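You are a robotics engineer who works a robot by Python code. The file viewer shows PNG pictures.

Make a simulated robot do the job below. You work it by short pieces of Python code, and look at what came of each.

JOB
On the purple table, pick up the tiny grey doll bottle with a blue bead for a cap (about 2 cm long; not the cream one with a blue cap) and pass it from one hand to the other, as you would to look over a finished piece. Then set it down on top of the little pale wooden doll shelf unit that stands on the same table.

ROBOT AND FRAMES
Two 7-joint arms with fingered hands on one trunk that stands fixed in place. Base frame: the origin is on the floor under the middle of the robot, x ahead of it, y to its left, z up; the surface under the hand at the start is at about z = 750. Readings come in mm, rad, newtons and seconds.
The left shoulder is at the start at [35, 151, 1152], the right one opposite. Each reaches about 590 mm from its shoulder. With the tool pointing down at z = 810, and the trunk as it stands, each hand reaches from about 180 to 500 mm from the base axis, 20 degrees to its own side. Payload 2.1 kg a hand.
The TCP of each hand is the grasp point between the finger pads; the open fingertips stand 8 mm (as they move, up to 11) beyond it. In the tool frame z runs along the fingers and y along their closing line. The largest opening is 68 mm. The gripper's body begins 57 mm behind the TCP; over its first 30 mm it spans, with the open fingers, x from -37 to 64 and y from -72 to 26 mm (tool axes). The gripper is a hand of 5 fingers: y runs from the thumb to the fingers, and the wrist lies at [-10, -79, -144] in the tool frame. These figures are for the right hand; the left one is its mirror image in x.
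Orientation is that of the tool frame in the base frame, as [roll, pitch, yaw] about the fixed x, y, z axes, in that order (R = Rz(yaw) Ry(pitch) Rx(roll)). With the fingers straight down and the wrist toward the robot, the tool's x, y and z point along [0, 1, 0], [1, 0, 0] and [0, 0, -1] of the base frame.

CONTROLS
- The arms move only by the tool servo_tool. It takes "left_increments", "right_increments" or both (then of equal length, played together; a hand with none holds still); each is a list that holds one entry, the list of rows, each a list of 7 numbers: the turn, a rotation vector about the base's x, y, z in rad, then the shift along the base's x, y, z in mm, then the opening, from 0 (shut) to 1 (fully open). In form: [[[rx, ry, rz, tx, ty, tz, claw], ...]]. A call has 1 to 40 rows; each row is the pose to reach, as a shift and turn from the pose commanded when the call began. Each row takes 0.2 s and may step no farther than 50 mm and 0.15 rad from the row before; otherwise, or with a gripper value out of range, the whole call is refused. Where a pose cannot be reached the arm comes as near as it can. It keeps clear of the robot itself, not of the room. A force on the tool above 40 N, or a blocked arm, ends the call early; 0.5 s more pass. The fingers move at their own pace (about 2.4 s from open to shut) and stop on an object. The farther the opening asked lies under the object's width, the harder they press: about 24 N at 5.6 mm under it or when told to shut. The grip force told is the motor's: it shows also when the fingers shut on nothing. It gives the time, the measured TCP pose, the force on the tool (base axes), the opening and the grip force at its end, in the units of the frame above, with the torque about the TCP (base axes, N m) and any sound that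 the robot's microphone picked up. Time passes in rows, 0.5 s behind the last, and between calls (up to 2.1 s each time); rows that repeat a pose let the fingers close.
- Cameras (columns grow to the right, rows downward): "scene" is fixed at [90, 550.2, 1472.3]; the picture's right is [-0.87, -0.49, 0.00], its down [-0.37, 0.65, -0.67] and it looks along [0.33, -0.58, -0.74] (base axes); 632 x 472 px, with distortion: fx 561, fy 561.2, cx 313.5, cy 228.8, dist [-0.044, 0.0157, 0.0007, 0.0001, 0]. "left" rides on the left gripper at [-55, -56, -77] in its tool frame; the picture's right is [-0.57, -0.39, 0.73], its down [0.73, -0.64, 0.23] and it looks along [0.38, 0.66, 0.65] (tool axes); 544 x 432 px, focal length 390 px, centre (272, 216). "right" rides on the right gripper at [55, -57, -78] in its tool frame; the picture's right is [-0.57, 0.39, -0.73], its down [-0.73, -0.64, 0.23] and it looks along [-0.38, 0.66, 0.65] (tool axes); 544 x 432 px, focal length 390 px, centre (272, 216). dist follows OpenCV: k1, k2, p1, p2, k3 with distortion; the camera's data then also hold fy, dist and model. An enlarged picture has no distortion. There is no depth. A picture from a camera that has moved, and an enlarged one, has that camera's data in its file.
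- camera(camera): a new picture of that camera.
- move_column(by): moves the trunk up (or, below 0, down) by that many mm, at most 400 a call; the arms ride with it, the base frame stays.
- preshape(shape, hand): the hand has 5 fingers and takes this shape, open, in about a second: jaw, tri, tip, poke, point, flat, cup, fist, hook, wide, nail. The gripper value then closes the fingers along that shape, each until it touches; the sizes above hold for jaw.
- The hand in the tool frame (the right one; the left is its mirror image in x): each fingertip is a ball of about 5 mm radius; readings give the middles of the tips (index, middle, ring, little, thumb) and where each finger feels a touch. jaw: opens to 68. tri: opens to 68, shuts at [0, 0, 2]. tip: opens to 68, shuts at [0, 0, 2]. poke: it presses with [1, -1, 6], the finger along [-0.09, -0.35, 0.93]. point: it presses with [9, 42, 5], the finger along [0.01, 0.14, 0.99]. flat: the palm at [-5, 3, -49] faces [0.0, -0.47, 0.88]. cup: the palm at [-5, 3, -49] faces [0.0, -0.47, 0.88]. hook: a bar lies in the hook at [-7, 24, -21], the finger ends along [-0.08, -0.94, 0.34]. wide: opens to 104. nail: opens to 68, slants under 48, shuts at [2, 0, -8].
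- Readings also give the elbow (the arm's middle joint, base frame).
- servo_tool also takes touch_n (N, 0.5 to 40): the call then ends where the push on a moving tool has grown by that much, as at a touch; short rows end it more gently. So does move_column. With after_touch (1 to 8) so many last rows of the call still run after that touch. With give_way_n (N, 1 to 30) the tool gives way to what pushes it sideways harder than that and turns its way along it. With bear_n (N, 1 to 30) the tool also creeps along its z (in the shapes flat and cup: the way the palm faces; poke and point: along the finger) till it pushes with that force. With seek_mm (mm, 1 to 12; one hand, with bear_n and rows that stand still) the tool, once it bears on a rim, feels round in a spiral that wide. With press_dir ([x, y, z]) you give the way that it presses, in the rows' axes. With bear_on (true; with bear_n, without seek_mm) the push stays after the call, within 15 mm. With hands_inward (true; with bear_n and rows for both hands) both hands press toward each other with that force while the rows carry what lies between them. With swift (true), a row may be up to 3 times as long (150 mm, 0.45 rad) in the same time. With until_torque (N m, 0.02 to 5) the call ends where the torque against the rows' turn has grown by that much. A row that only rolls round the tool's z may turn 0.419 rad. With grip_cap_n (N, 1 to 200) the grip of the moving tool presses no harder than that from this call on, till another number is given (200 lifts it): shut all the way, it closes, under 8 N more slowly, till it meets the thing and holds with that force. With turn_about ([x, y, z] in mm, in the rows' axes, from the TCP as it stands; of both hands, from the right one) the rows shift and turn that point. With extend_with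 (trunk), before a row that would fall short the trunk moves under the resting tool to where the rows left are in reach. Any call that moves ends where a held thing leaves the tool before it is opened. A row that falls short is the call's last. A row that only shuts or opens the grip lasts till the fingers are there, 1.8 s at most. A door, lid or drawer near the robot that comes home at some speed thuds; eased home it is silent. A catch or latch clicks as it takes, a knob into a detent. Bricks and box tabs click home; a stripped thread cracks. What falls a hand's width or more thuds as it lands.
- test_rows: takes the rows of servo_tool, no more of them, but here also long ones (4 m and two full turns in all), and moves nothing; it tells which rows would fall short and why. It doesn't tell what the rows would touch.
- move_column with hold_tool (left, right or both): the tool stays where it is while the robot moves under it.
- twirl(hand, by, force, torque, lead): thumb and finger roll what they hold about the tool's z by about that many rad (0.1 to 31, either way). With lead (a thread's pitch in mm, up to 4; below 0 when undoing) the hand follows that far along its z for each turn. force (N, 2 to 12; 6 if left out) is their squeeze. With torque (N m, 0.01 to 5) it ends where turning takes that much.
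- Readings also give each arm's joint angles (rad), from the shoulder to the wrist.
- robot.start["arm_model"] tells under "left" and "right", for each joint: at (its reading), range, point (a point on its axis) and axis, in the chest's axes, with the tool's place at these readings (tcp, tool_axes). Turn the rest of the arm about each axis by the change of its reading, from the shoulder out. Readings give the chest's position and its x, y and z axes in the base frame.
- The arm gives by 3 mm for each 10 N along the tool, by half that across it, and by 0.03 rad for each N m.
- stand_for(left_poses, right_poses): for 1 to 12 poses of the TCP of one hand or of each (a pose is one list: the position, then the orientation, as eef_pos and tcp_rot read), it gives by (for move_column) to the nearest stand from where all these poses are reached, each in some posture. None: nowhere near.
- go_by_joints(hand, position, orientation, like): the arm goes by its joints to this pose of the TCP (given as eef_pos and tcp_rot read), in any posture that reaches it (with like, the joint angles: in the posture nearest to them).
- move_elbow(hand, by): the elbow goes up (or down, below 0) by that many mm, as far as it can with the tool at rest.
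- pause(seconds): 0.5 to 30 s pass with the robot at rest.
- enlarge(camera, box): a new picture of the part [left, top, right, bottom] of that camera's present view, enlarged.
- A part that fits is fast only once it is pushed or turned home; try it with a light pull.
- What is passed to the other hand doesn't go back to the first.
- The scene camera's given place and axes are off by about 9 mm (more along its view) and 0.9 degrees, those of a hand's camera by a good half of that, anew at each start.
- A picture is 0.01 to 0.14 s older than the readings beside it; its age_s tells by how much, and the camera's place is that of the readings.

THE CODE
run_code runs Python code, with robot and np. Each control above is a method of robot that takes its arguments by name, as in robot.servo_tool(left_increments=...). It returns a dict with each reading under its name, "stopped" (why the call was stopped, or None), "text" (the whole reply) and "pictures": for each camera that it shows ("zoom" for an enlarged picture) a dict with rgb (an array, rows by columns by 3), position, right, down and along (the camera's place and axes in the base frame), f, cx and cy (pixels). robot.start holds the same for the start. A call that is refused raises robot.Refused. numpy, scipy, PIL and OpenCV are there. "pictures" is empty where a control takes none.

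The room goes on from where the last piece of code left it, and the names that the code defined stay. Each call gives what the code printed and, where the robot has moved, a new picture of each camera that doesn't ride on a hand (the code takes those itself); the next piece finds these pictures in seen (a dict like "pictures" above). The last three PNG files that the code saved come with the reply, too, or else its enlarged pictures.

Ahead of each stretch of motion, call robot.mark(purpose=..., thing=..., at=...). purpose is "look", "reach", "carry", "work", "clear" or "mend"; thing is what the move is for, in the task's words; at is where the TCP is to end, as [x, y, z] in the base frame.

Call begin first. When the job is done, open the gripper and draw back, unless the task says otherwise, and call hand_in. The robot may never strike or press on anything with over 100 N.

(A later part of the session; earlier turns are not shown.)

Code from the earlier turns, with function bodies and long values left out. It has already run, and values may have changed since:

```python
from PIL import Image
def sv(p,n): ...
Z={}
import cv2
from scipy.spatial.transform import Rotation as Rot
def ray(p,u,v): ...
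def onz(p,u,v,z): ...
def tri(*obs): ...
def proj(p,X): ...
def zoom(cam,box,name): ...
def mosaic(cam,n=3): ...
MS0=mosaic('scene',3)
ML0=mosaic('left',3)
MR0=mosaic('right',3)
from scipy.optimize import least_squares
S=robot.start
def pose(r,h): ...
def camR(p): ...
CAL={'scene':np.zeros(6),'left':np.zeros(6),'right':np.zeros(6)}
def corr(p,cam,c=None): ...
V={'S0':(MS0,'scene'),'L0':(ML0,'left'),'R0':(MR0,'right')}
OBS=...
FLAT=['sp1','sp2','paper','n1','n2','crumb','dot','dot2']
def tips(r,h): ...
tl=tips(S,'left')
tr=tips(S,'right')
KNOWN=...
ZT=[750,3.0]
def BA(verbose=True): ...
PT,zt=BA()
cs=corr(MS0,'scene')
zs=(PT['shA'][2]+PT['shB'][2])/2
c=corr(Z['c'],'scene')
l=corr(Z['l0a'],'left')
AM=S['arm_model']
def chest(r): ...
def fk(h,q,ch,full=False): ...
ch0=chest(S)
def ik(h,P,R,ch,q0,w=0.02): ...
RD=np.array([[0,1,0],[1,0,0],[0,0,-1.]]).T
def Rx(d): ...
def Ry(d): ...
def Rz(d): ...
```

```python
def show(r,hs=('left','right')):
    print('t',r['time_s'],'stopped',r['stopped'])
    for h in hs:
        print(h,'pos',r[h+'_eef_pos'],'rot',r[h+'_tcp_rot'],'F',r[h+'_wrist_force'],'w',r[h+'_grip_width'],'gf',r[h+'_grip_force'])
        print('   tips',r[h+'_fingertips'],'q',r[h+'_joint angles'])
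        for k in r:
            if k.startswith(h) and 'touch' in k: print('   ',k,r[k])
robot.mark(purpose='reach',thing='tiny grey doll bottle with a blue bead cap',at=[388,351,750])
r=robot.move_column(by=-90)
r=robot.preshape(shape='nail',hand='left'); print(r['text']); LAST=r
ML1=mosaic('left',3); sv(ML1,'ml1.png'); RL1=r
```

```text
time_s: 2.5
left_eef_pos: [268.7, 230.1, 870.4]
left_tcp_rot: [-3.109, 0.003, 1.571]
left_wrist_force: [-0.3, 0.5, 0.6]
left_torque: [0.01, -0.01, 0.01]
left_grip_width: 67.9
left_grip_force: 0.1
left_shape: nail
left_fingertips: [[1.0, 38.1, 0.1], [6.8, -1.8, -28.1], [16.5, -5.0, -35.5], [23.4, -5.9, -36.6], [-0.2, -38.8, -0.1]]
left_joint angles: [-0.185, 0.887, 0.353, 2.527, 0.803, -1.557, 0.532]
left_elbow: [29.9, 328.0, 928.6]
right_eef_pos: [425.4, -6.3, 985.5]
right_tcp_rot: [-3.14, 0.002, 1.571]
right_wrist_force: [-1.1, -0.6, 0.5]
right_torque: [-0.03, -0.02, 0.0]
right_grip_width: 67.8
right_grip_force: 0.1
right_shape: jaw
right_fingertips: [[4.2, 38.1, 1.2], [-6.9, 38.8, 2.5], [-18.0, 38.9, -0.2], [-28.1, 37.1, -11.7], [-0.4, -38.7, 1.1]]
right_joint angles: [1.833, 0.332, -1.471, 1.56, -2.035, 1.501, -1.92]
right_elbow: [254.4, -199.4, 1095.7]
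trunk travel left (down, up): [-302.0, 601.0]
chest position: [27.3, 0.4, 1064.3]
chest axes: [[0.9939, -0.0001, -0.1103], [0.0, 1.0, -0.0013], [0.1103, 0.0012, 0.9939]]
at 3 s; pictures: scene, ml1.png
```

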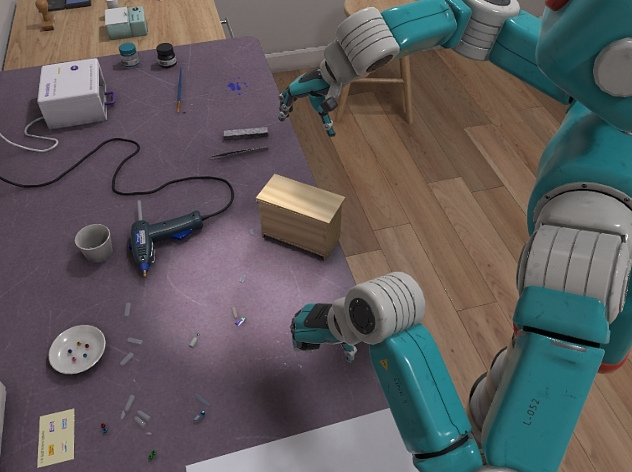

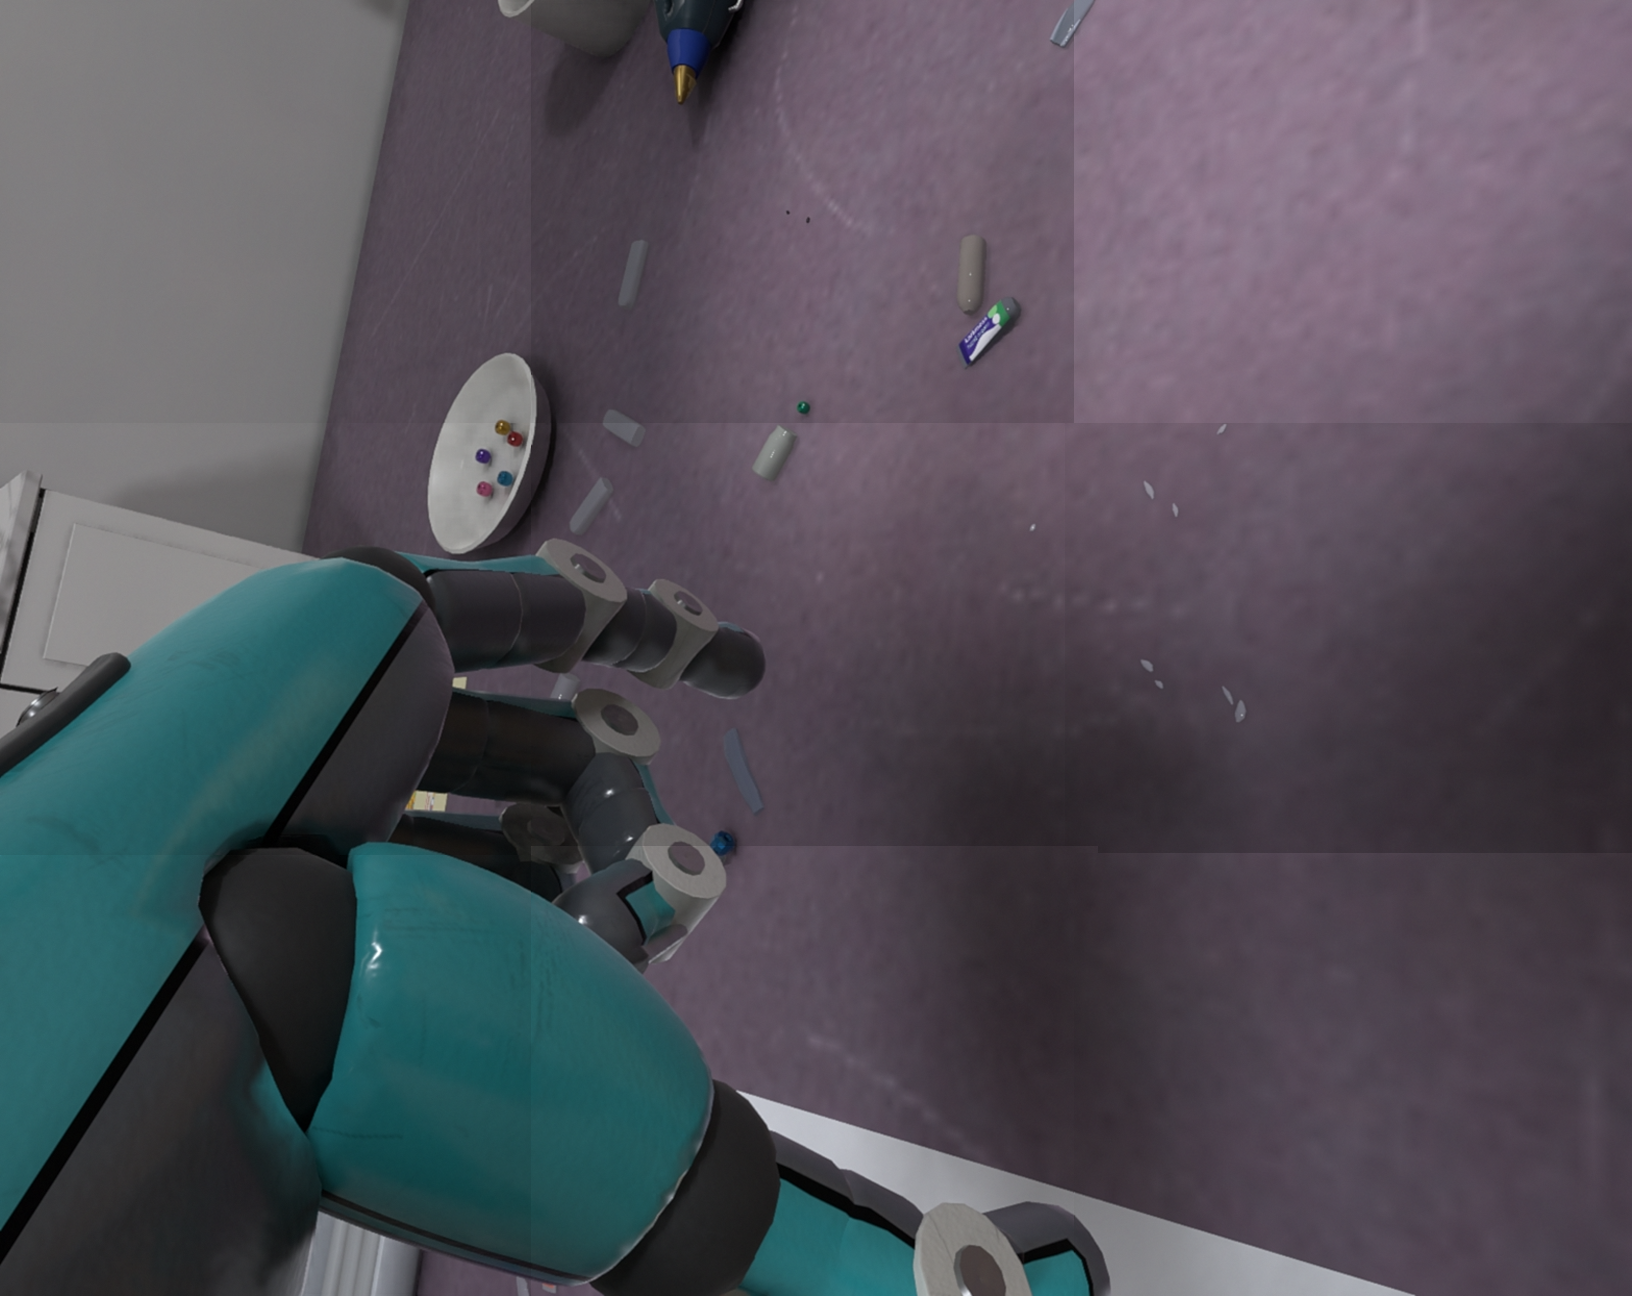

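```python
def ease(s): return s*s*(3-2*s)
def path_rows(P0,R0,P1,R1,g0,g1,n,via=None):
    rv=Rot.from_matrix(R1@R0.T).as_rotvec(); rows=[]
    P0=np.array(P0,float);P1=np.array(P1,float)
    for i in range(1,n+1):
        s=ease(i/n)
        P=P0+(P1-P0)*s if via is None else (1-s)**2*P0+2*s*(1-s)*np.array(via,float)+s*s*P1
        rows.append([float(a) for a in np.r_[rv*s,P-P0,g0+(g1-g0)*i/n]])
    return rows
def servo(left=None,right=None,**kw):
    global LAST
    a={}
    if left is not None: a['left_increments']=[left]
    if right is not None: a['right_increments']=[right]
    LAST=robot.servo_tool(**a,**kw); return LAST
P,R=pose(LAST,'left')
rows=path_rows(P,R,[388,349,785],Rz(-3)@RD,1,21/68,10,via=[370,332,850])
print(robot.test_rows(left_increments=[rows])['text'])
r=servo(left=rows); show(r); RL2=r
ML2=mosaic('left',3); sv(ML2,'ml2.png')
uv=proj(corr(ML2,'left'),[388,347,754])/3; print(uv)
zoom('left',[uv[0]-50,uv[1]-40,uv[0]+50,uv[1]+40],'l2a')
zoom('scene',[150,360,260,442],'s2a')
```

```text
every row is in reach
left fingertips at the last pose, as now bent (base frame): [[424.0, 347.0, 785.0], [385.0, 355.0, 813.0], [382.0, 366.0, 820.0], [382.0, 373.0, 822.0], [347.0, 351.0, 785.0]]
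t 5.7 stopped None
left pos [385.6, 349.7, 784.7] rot [-3.14, 0.0, 1.516] F [-0.3, 0.0, -0.5] w 19.5 gf 0.0
   tips [[-1.1, 14.8, -7.0], [6.7, -3.1, -30.9], [17.7, -4.7, -37.3], [25.3, -5.6, -39.7], [-1.2, -15.3, -8.0]] q [0.372, 0.86, -0.042, 1.354, 0.972, -1.028, -0.225]
right pos [425.5, -6.2, 985.4] rot [-3.14, 0.002, 1.571] F [0.2, 0.3, 0.3] w 67.8 gf 0.1
   tips [[4.2, 38.1, 1.2], [-6.9, 38.8, 2.5], [-18.0, 38.9, -0.2], [-28.1, 37.1, -11.7], [-0.4, -38.7, 1.1]] q [1.833, 0.333, -1.47, 1.566, -2.035, 1.503, -1.918]
[344.359 301.577]
at 6 s; pictures: scene, ml2.png, l2a.png, s2a.png
```

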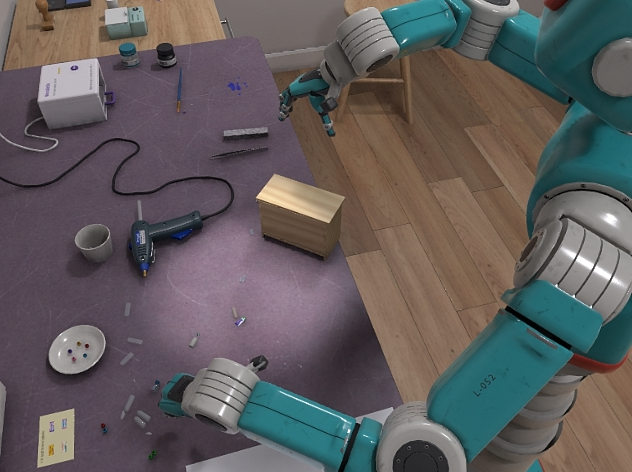

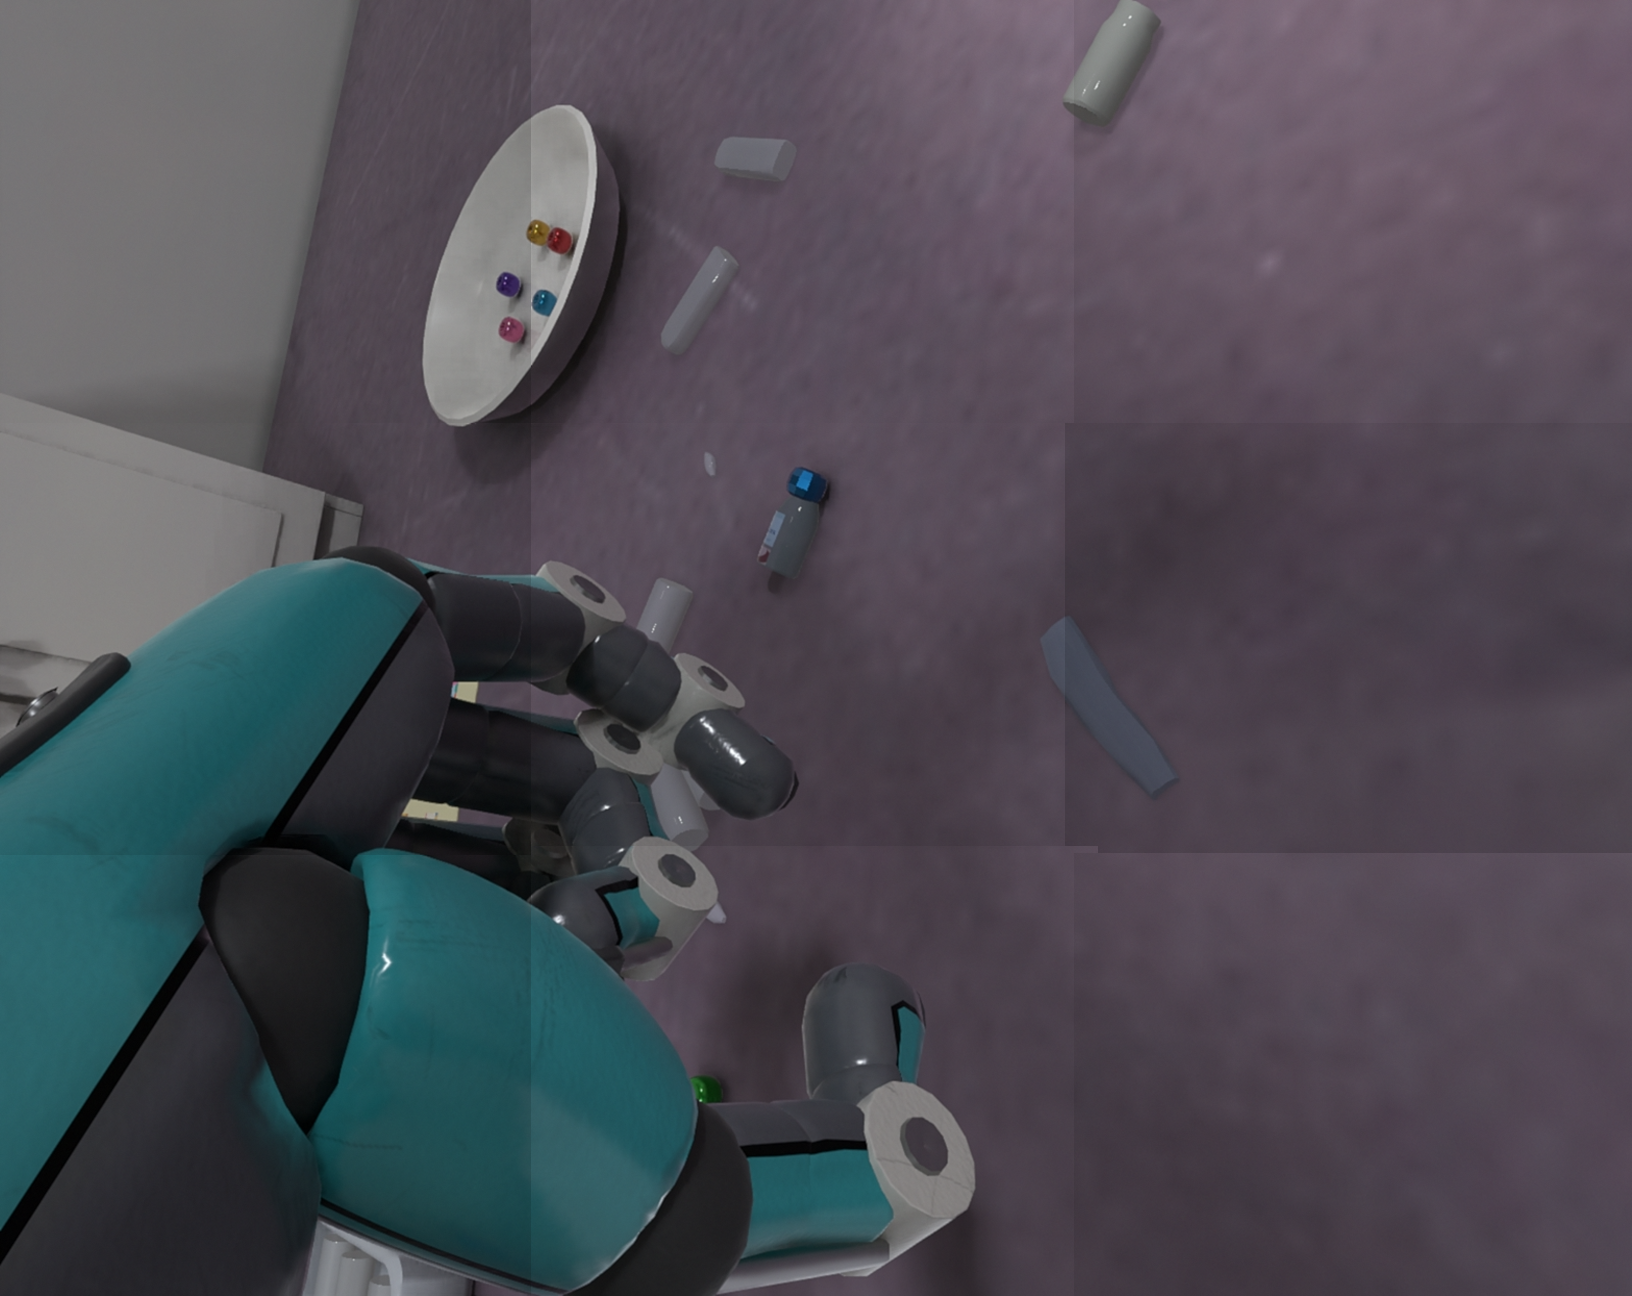

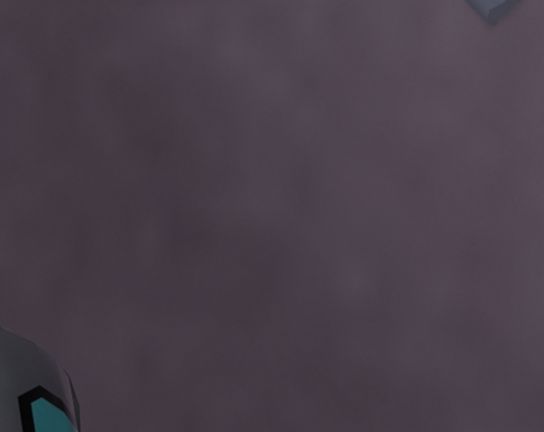

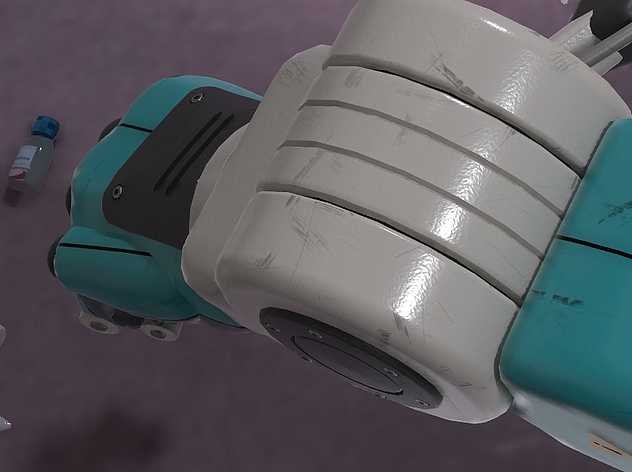

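```python
a=zoom('left',[220,138,310,210],'l2b')
b=zoom('scene',[105,350,210,428],'s2b')
print(onz(corr(ML2,'left'),807,484,754),onz(corr(Z['s2a'],'scene'),45,127,754))
MS2=mosaic('scene',3); sv(MS2,'ms2.png')
```

```text
[468.377 335.058 754.   ] [468.919 335.35  754.   ]
at 6 s; pictures: l2b.png, s2b.png, ms2.png
```

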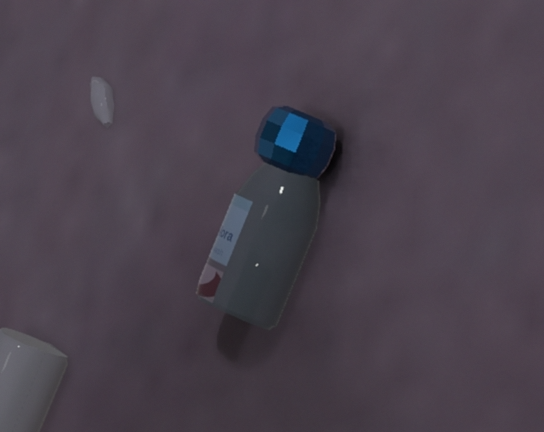

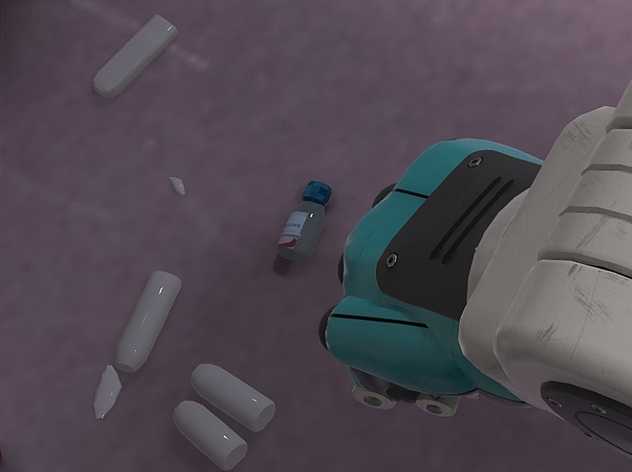

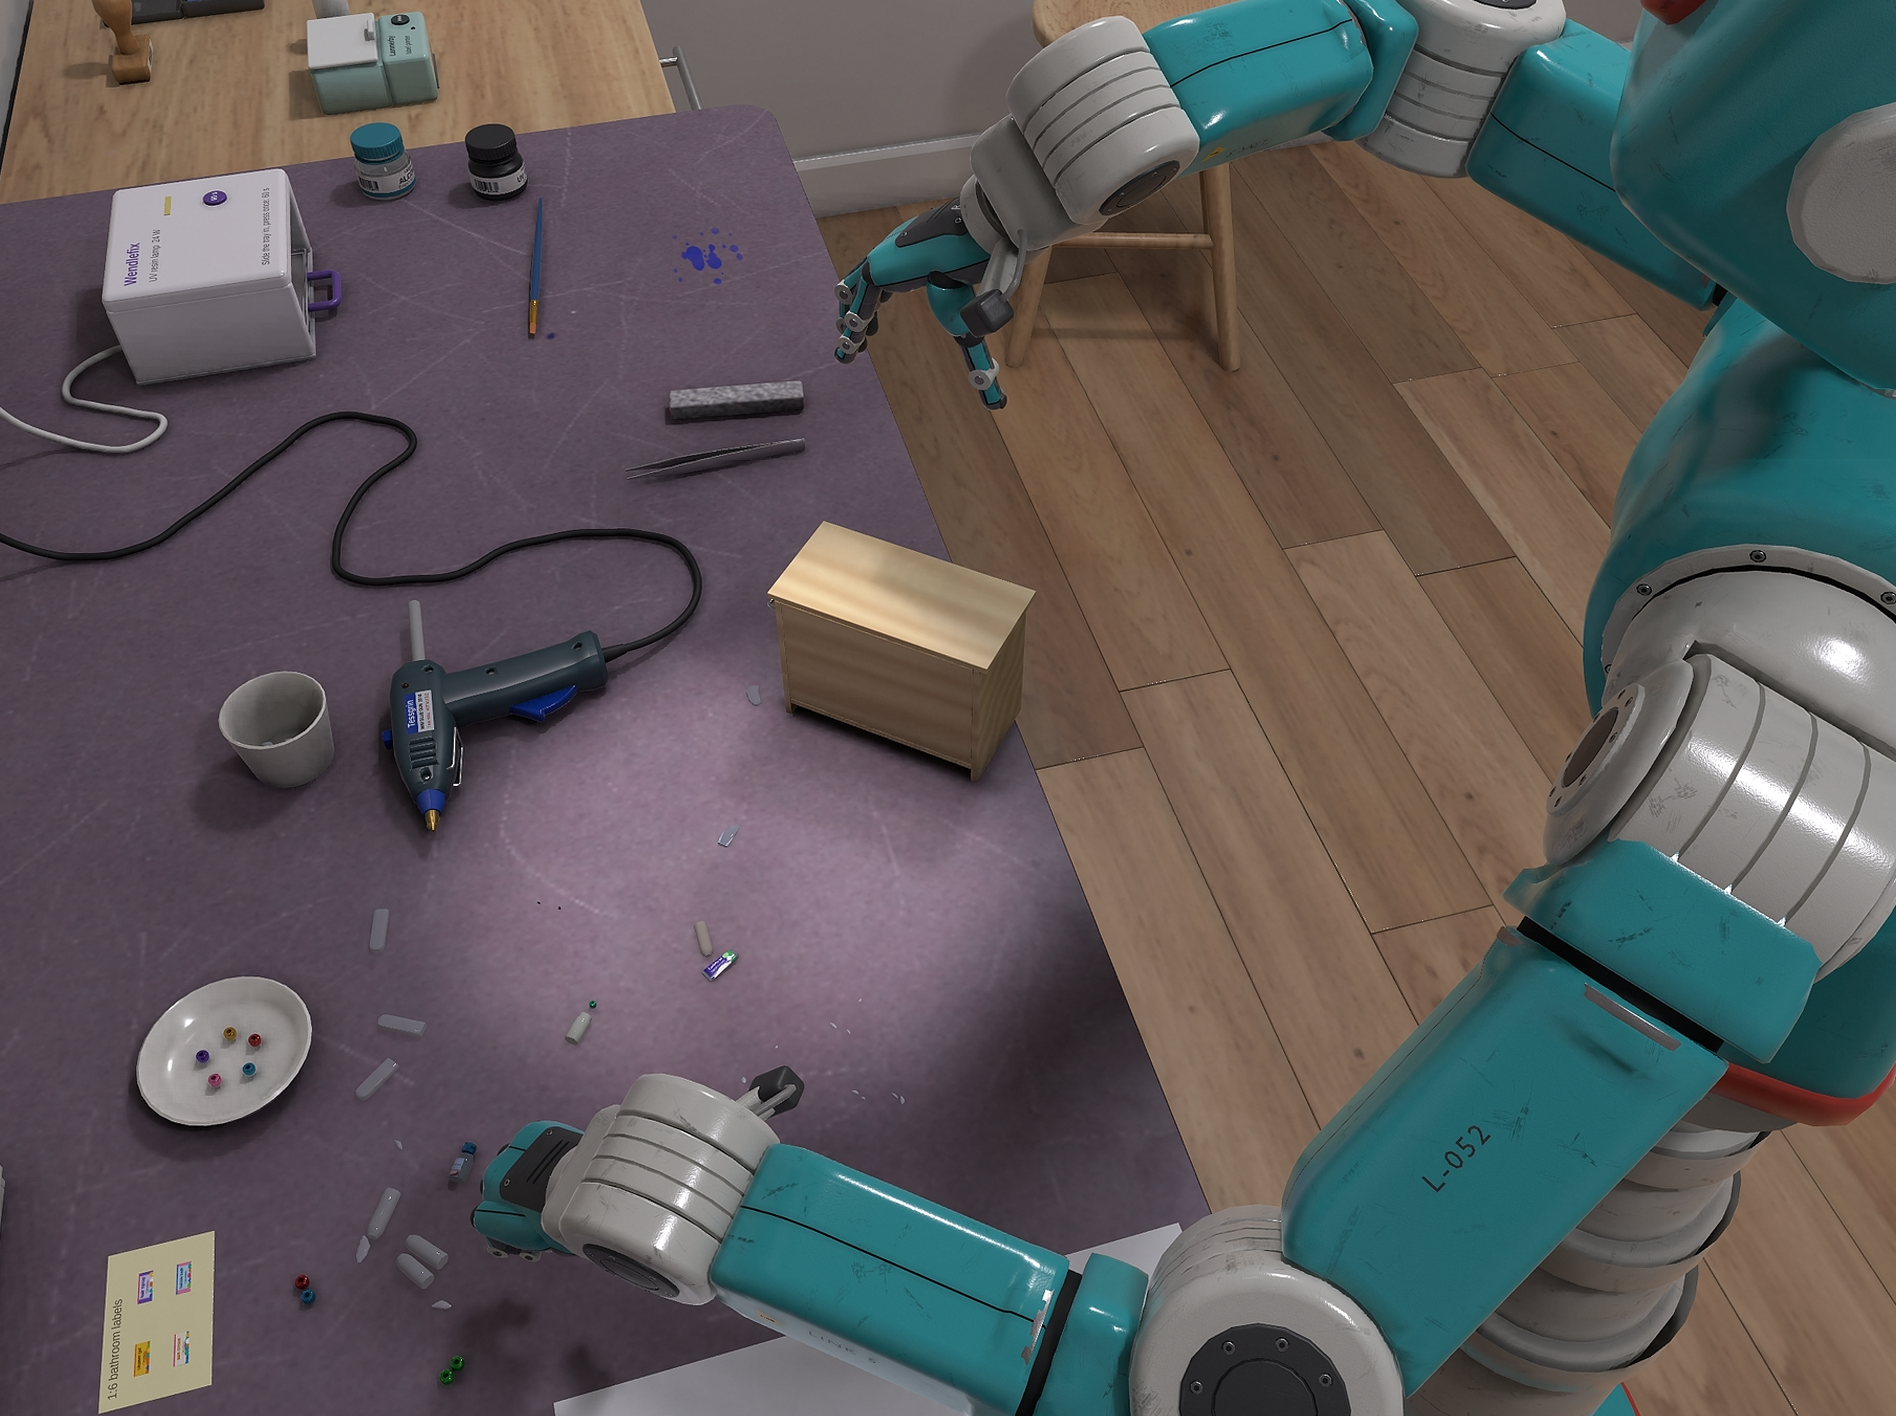

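```python
V['L1']=(ML1,'left');V['L2']=(ML2,'left')
for n,uv in dict(gb=(803.5,407.5),sp1=(788,212.5),sp2=(808,220),bead=(722,843),noz=(681,102),dy=(502,427),dr=(515,439),dp=(483,456),db=(505,478),crumb=(1240,712)).items(): OBS[n].append(('L1',*uv))
for n,uv in dict(dy=(538,233),dr=(560,241),dp=(508,285),db=(544,302)).items(): OBS[n].append(('L2',*uv))
OBS['bead2']=[('S0',469.5,1148.5),('L2',807,484)]
OBS['cr2']=[('S0',398.5,1144.5),('L0',818.5,676),('L2',710,464)]
t1=tips(RL1,'left');t2=tips(RL2,'left')
KNOWN+=[('L1',t1[0],727,661,4),('L2',t2[0],752,773,4),('L2',t2[4],862,1018,4)]
PT,zt=BA()
print(PT['bead2'],PT['shA'],PT['shB'])
l=corr(Z['l2b'],'left'); c=corr(Z['s2b'],'scene')
print(tri((l,295.5,142.5),(c,317,194)))
print('base',tri((l,237,309),(c,289,252)))
for z in (754,755): print(onz(l,237,309,z),onz(c,289,252,z),onz(l,295.5,142.5,z),onz(c,317,194,z))
X=PT['bead2']; print('mm/px',(X-l['position'])@l['along']/l['f'],(X-c['position'])@c['along']/c['f'])
def overlay(p,cam,items,name,scale=2):
    q=corr(p,cam); im=cv2.resize(np.asarray(p['rgb']).astype('uint8'),None,fx=scale,fy=scale,interpolation=cv2.INTER_CUBIC)
    im=(255*(im/255.)**0.7).astype('uint8')
    for X,rad,col in items:
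        X=np.array(X,float); d=X-q['position']; d/=np.linalg.norm(d); a=np.cross(d,[0.1,0.2,1]); a/=np.linalg.norm(a); b=np.cross(d,a)
        pts=np.array([(proj(q,X+rad*(np.cos(t)*a+np.sin(t)*b))+.5)*scale-.5 for t in np.linspace(0,2*np.pi,40)])
        cv2.polylines(im,[np.round(pts).astype(np.int32)],True,col,1,cv2.LINE_AA)
    Image.fromarray(im).save(name)
p=zoom('left',[190,215,370,358],'l2c')
overlay(p,'left',[(t2[0],4.5,(255,255,0)),(t2[4],5,(255,255,0))],'o.png')
```

```text
{'scene': array([-3.881, -2.769,  7.986,  0.011, -0.006, -0.   ]), 'left': array([  0.385,  -3.208, -12.815,  -0.002,   0.004,  -0.002]), 'right': array([-1.083, -3.96 , 11.121, -0.002,  0.016,  0.012])} zt 748.4430872735702 rms 0.7861679359892694
L0 [ 3.113 -6.652]
L0 [-1.221 -5.973]
L0 [ 2.201 -8.976]
R0 [1.732 1.024]
R0 [-1.535 -2.906]
R0 [-2.397 -0.303]
S0 [-2.151 -2.626]
S0 [-1.958  1.622]
L1 [-15.763   0.248]
L2 [ 0.723 12.803]
L2 [0.738 3.618]
[470.611 335.925 752.215] [496.66   37.501 843.738] [499.918 -24.624 845.474]
(array([470.647, 336.073, 752.178]), array([0.13, 0.13]))
base (array([467.164, 350.346, 750.612]), array([0.484, 0.484]))
[462.502 348.807 754.   ] [465.854 350.926 754.   ] [468.219 335.423 754.   ] [469.806 336.506 754.   ]
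[461.303 348.306 755.   ] [465.338 351.199 755.   ] [466.972 335.034 755.   ] [469.284 336.799 755.   ]
mm/px 0.08384635907328343 0.23409435068391954
at 6 s; pictures: l2c.png, o.png
```

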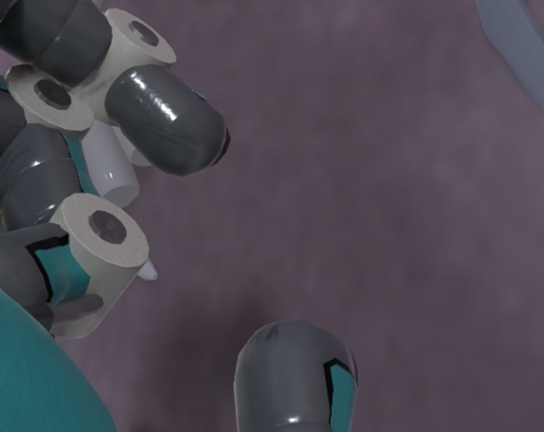

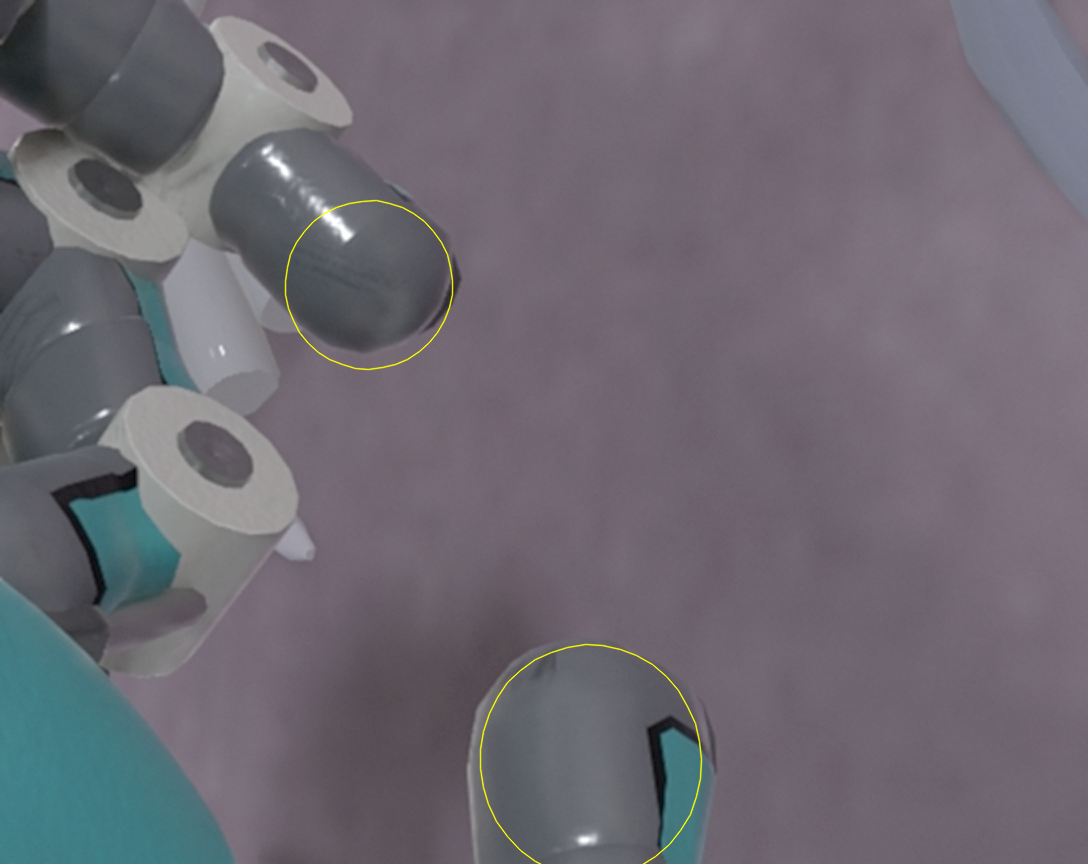

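```python
def linedir(*obs):
    ns=[np.cross(ray(p,*a)[1],ray(p,*b)[1]) for p,a,b in obs]; ns=[n/np.linalg.norm(n) for n in ns]
    return np.linalg.svd(np.array(ns))[2][-1]
d=linedir((l,(234,194),(196,291)),(l,(319,227),(276,326)),(c,(293,210),(276,245)),(c,(324,222),(305,259))); print(d,np.degrees(np.arctan(-d[0]/d[1])))
ch1=chest(LAST); print(ch1)
def chat(dz):
    return (ch1[0]+[-dz*0.08,0,dz],Rot.from_euler('y',-dz*0.00045).as_matrix()@ch1[1])
qL=np.array(LAST['left_joint angles']);qR=np.array(LAST['right_joint angles'])
for dz in (0,-40,-70,-100,-130):
    ch=chat(dz)
    q,e,m=ik('left',np.array([468,346,746.]),Rz(16)@RD,ch,qL)
    print(dz,q,round(e,2),round(m,2),fk('left',q,ch,True)[2][3])
    for yaw in (20,45):
        q,e,m=ik('right',np.array([434,3,856.]),Rz(yaw)@RD,ch,qR)
        print('    R',yaw,q,round(e,2),round(m,2),fk('right',q,ch,True)[2][3])
ch=chat(-80)
def hand_frames(psi,tilt):
    RR=Rz(psi)@RD
    RLf=np.array([RR[:,2],-RR[:,0],-RR[:,1]]).T
    T=Rot.from_rotvec(-np.radians(tilt)*RR[:,0]).as_matrix()
    return T@RLf,T@RR
for H in ([400,100,880],[370,110,890]):
  for psi in (45,60,75):
    for tilt in (0,20,40):
        A,B=hand_frames(psi,tilt)
        q,e,m=ik('left',np.array(H,float),A,ch,qL); q2,e2,m2=ik('right',np.array(H,float),B,ch,qR)
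        print(H,psi,tilt,'zL',A[:,2],'L',q,round(e,1),round(m,2),fk('left',q,ch,True)[2][3].round(),'R',q2,round(e2,1),round(m2,2))
```

```text
[ 0.217 -0.973  0.075] 12.582823745839454
(array([  28.1,    1.5, 1063.9]), array([[ 0.994,  0.   ,  0.111],
       [-0.   ,  1.   ,  0.002],
       [-0.111, -0.002,  0.994]]))
0 [ 1.093  0.487 -0.373  0.243  0.74  -0.61  -0.209] 3.55 0.21 [221.306 244.84  972.785]
    R 20 [ 1.634  0.34  -1.788  1.469 -2.151  0.928 -2.106] 0.0 0.71 [ 257.382 -200.331 1047.342]
    R 45 [ 1.699  0.363 -1.895  1.36  -1.679  0.637 -2.827] 0.02 0.18 [ 256.462 -206.054 1058.457]
-40 [ 0.94   0.584 -0.244  0.743  0.569 -0.919  0.008] 0.0 0.71 [198.802 266.093 912.342]
    R 20 [ 1.742  0.368 -1.733  1.533 -2.059  1.017 -2.141] 0.0 0.77 [ 259.586 -206.056 1027.635]
    R 45 [ 1.78   0.405 -1.8    1.428 -1.655  0.763 -2.827] 0.02 0.18 [ 257.057 -214.146 1033.886]
-70 [ 0.933  0.636 -0.233  0.918  0.569 -1.059  0.071] 0.0 0.88 [194.399 275.865 883.674]
    R 20 [ 1.821  0.379 -1.689  1.555 -1.986  1.08  -2.173] 0.0 0.78 [ 260.429 -208.328 1012.348]
    R 45 [ 1.827  0.424 -1.712  1.452 -1.635  0.867 -2.838] 0.01 0.16 [ 257.588 -217.762 1012.767]
-100 [ 0.965  0.685 -0.243  1.032  0.591 -1.174  0.114] 0.0 0.83 [194.21  284.293 860.36 ]
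    R 20 [ 1.899  0.382 -1.644  1.556 -1.912  1.142 -2.211] 0.0 0.78 [ 260.698 -208.906  996.749]
    R 45 [ 1.865  0.43  -1.612  1.454 -1.617  0.978 -2.853] 0.01 0.15 [ 258.696 -218.88   990.086]
-130 [ 1.027  0.737 -0.278  1.108  0.632 -1.268  0.152] 0.0 0.74 [196.18  292.376 841.183]
    R 20 [ 1.976  0.377 -1.6    1.535 -1.838  1.203 -2.252] 0.0 0.75 [ 260.431 -207.763  980.983]
    R 45 [ 1.9    0.422 -1.509  1.435 -1.602  1.092 -2.871] 0.01 0.13 [ 260.495 -217.207  967.035]
[400, 100, 880] 45 0 zL [-0.707 -0.707  0.   ] L [ 1.335  0.322 -0.573  0.25   2.172 -1.884 -0.172] 1.3 0.12 [254. 207. 923.] R [ 1.904  0.101 -1.641  1.372 -1.712  0.996 -2.561] 0.0 0.44
[400, 100, 880] 45 20 zL [-0.664 -0.664 -0.342] L [ 1.275  0.495 -0.683  0.742  2.126 -1.682 -0.13 ] 0.0 0.33 [239. 241. 914.] R [ 1.843  0.29  -1.694  1.727 -2.276  0.757 -2.102] 0.0 0.59
[400, 100, 880] 45 40 zL [-0.542 -0.542 -0.643] L [ 1.278  0.604 -0.718  1.077  1.946 -1.552 -0.102] 0.0 0.46 [230. 261. 919.] R [ 1.09   0.292 -1.053  1.897 -2.825  0.847 -2.466] 0.0 0.04
[400, 100, 880] 60 0 zL [-0.5   -0.866  0.   ] L [ 0.881  0.445 -0.188  1.069  2.023 -1.51   0.207] 0.0 0.5 [202. 241. 851.] R [ 1.81   0.108 -1.515  1.28  -1.591  1.021 -2.988] 0.0 0.01
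[400, 100, 880] 60 20 zL [-0.47  -0.814 -0.342] L [ 0.958  0.567 -0.334  1.232  1.9   -1.449  0.188] 0.0 0.56 [204. 261. 869.] R [ 2.032  0.275 -1.96   1.612 -1.766  0.322 -2.561] 0.0 0.44
[400, 100, 880] 60 40 zL [-0.383 -0.663 -0.643] L [ 1.045  0.661 -0.465  1.421  1.725 -1.403  0.22 ] 0.0 0.6 [205. 276. 888.] R [ 1.448  0.452 -1.424  1.761 -2.463  0.379 -2.46 ] 0.0 0.4
[400, 100, 880] 75 0 zL [-0.259 -0.966  0.   ] L [ 0.629  0.408  0.014  1.456  1.827 -1.273  0.404] 0.0 0.73 [166. 238. 816.] R [ 1.87   0.173 -1.616  1.461 -1.571  0.896 -3.002] 36.6 0.0
[400, 100, 880] 75 20 zL [-0.243 -0.908 -0.342] L [ 0.724  0.571 -0.143  1.58   1.679 -1.252  0.458] 0.0 0.75 [173. 266. 840.] R [ 1.894  0.33  -1.795  1.618 -1.571  0.39  -3.002] 25.6 0.0
[400, 100, 880] 75 40 zL [-0.198 -0.74  -0.643] L [ 0.862  0.682 -0.312  1.704  1.484 -1.288  0.542] 0.0 0.72 [183. 283. 866.] R [ 1.911  0.355 -2.049  1.533 -2.286 -0.268 -2.278] 0.0 0.52
[370, 110, 890] 45 0 zL [-0.707 -0.707  0.   ] L [ 1.016  0.533 -0.443  0.947  2.267 -1.706  0.126] 0.0 0.3 [213. 252. 875.] R [ 1.934  0.103 -1.606  1.52  -1.769  1.06  -2.404] 0.0 0.5
[370, 110, 890] 45 20 zL [-0.664 -0.664 -0.342] L [ 1.103  0.645 -0.569  1.123  2.156 -1.619  0.04 ] 0.0 0.39 [212. 271. 894.] R [ 1.863  0.274 -1.656  1.859 -2.324  0.884 -1.987] 0.0 0.54
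[370, 110, 890] 45 40 zL [-0.542 -0.542 -0.643] L [ 1.172  0.74  -0.645  1.349  1.99  -1.527  0.021] 0.0 0.48 [208. 287. 910.] R [ 0.909  0.148 -0.885  2.028 -2.862  1.048 -2.66 ] 2.6 0.0
[370, 110, 890] 60 0 zL [-0.5   -0.866  0.   ] L [ 0.723  0.521 -0.109  1.343  2.062 -1.476  0.33 ] 0.0 0.53 [176. 257. 836.] R [ 1.879  0.125 -1.552  1.449 -1.613  1.011 -2.806] 0.0 0.2
[370, 110, 890] 60 20 zL [-0.47  -0.814 -0.342] L [ 0.827  0.669 -0.259  1.47   1.951 -1.424  0.293] 0.0 0.58 [180. 281. 861.] R [ 1.993  0.306 -1.826  1.767 -2.01   0.487 -2.33 ] 0.0 0.67
[370, 110, 890] 60 40 zL [-0.383 -0.663 -0.643] L [ 0.948  0.781 -0.404  1.629  1.788 -1.387  0.311] 0.0 0.62 [183. 298. 886.] R [ 1.332  0.427 -1.28   1.923 -2.544  0.582 -2.459] 0.0 0.32
[370, 110, 890] 75 0 zL [-0.259 -0.966  0.   ] L [ 0.499  0.477  0.074  1.66   1.873 -1.254  0.495] 0.0 0.75 [141. 253. 809.] R [ 1.841  0.152 -1.514  1.495 -1.571  0.999 -3.002] 20.9 0.0
[370, 110, 890] 75 20 zL [-0.243 -0.908 -0.342] L [ 0.603  0.671 -0.075  1.768  1.741 -1.231  0.539] 0.0 0.75 [149. 285. 838.] R [ 1.865  0.336 -1.694  1.68  -1.571  0.487 -3.002] 10.9 0.0
[370, 110, 890] 75 40 zL [-0.198 -0.74  -0.643] L [ 0.767  0.806 -0.248  1.881  1.557 -1.269  0.622] 0.0 0.63 [161. 304. 869.] R [ 1.839  0.427 -1.874  1.726 -2.27  -0.053 -2.375] 0.0 0.59
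at 6 s; pictures: none, as the robot has not moved
```

```python
robot.mark(purpose='reach',thing='tiny grey doll bottle with a blue bead cap',at=[468,348,746])
r=robot.move_column(by=-65,hold_tool='left'); LAST=r; show(r)
P,R=pose(r,'left')
rows=path_rows(P,R,[468,348,765],Rz(13.5)@RD,21/68,21/68,7,via=[455,348,787])
print(robot.test_rows(left_increments=[rows])['text'])
r=servo(left=rows); show(r); RL3=r
ML3=mosaic('left',3); sv(ML3,'ml3.png')
p=zoom('left',[225,225,375,345],'l3a'); t3=tips(r,'left')
overlay(p,'left',[(t3[0],4.7,(255,255,0)),(t3[4],5.5,(255,255,0)),(PT['bead2'],3.3,(255,0,0))],'o.png')
```

```text
t 7.3 stopped None
left pos [386.0, 349.5, 785.6] rot [-3.14, -0.002, 1.516] F [-0.3, -0.2, -0.5] w 19.5 gf 0.2
   tips [[-1.1, 14.8, -7.0], [6.7, -3.1, -30.9], [17.7, -4.7, -37.3], [25.3, -5.6, -39.7], [-1.2, -15.3, -8.0]] q [0.41, 0.984, 0.045, 1.557, 1.03, -1.223, -0.098]
right pos [426.1, -5.4, 921.8] rot [-3.14, 0.002, 1.571] F [0.7, -0.7, 0.6] w 67.8 gf 0.1
   tips [[4.2, 38.1, 1.2], [-6.9, 38.8, 2.5], [-18.0, 38.9, -0.2], [-28.1, 37.1, -11.7], [-0.4, -38.7, 1.1]] q [1.909, 0.351, -1.513, 1.621, -2.002, 1.492, -1.869]
every row is in reach
left fingertips at the last pose, as now bent (base frame): [[483.0, 351.0, 771.0], [464.0, 353.0, 795.0], [460.0, 363.0, 801.0], [457.0, 370.0, 804.0], [453.0, 343.0, 772.0]]
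t 8.9 stopped None
left pos [469.8, 346.8, 763.5] rot [-3.135, 0.001, 1.806] F [-0.3, -0.4, -0.5] w 19.6 gf 0.0
   tips [[-1.1, 14.8, -7.0], [6.7, -3.1, -30.9], [17.7, -4.7, -37.3], [25.3, -5.6, -39.7], [-1.2, -15.3, -8.0]] q [0.925, 0.696, -0.253, 1.014, 0.648, -1.121, 0.059]
right pos [425.4, -6.9, 920.2] rot [-3.14, 0.002, 1.571] F [0.5, 0.5, -0.2] w 67.8 gf 0.1
   tips [[4.2, 38.1, 1.2], [-6.9, 38.8, 2.5], [-18.0, 38.9, -0.2], [-28.1, 37.1, -11.7], [-0.4, -38.7, 1.1]] q [1.909, 0.351, -1.513, 1.623, -2.002, 1.494, -1.866]
at 9 s; pictures: scene, ml3.png, l3a.png, o.png
```

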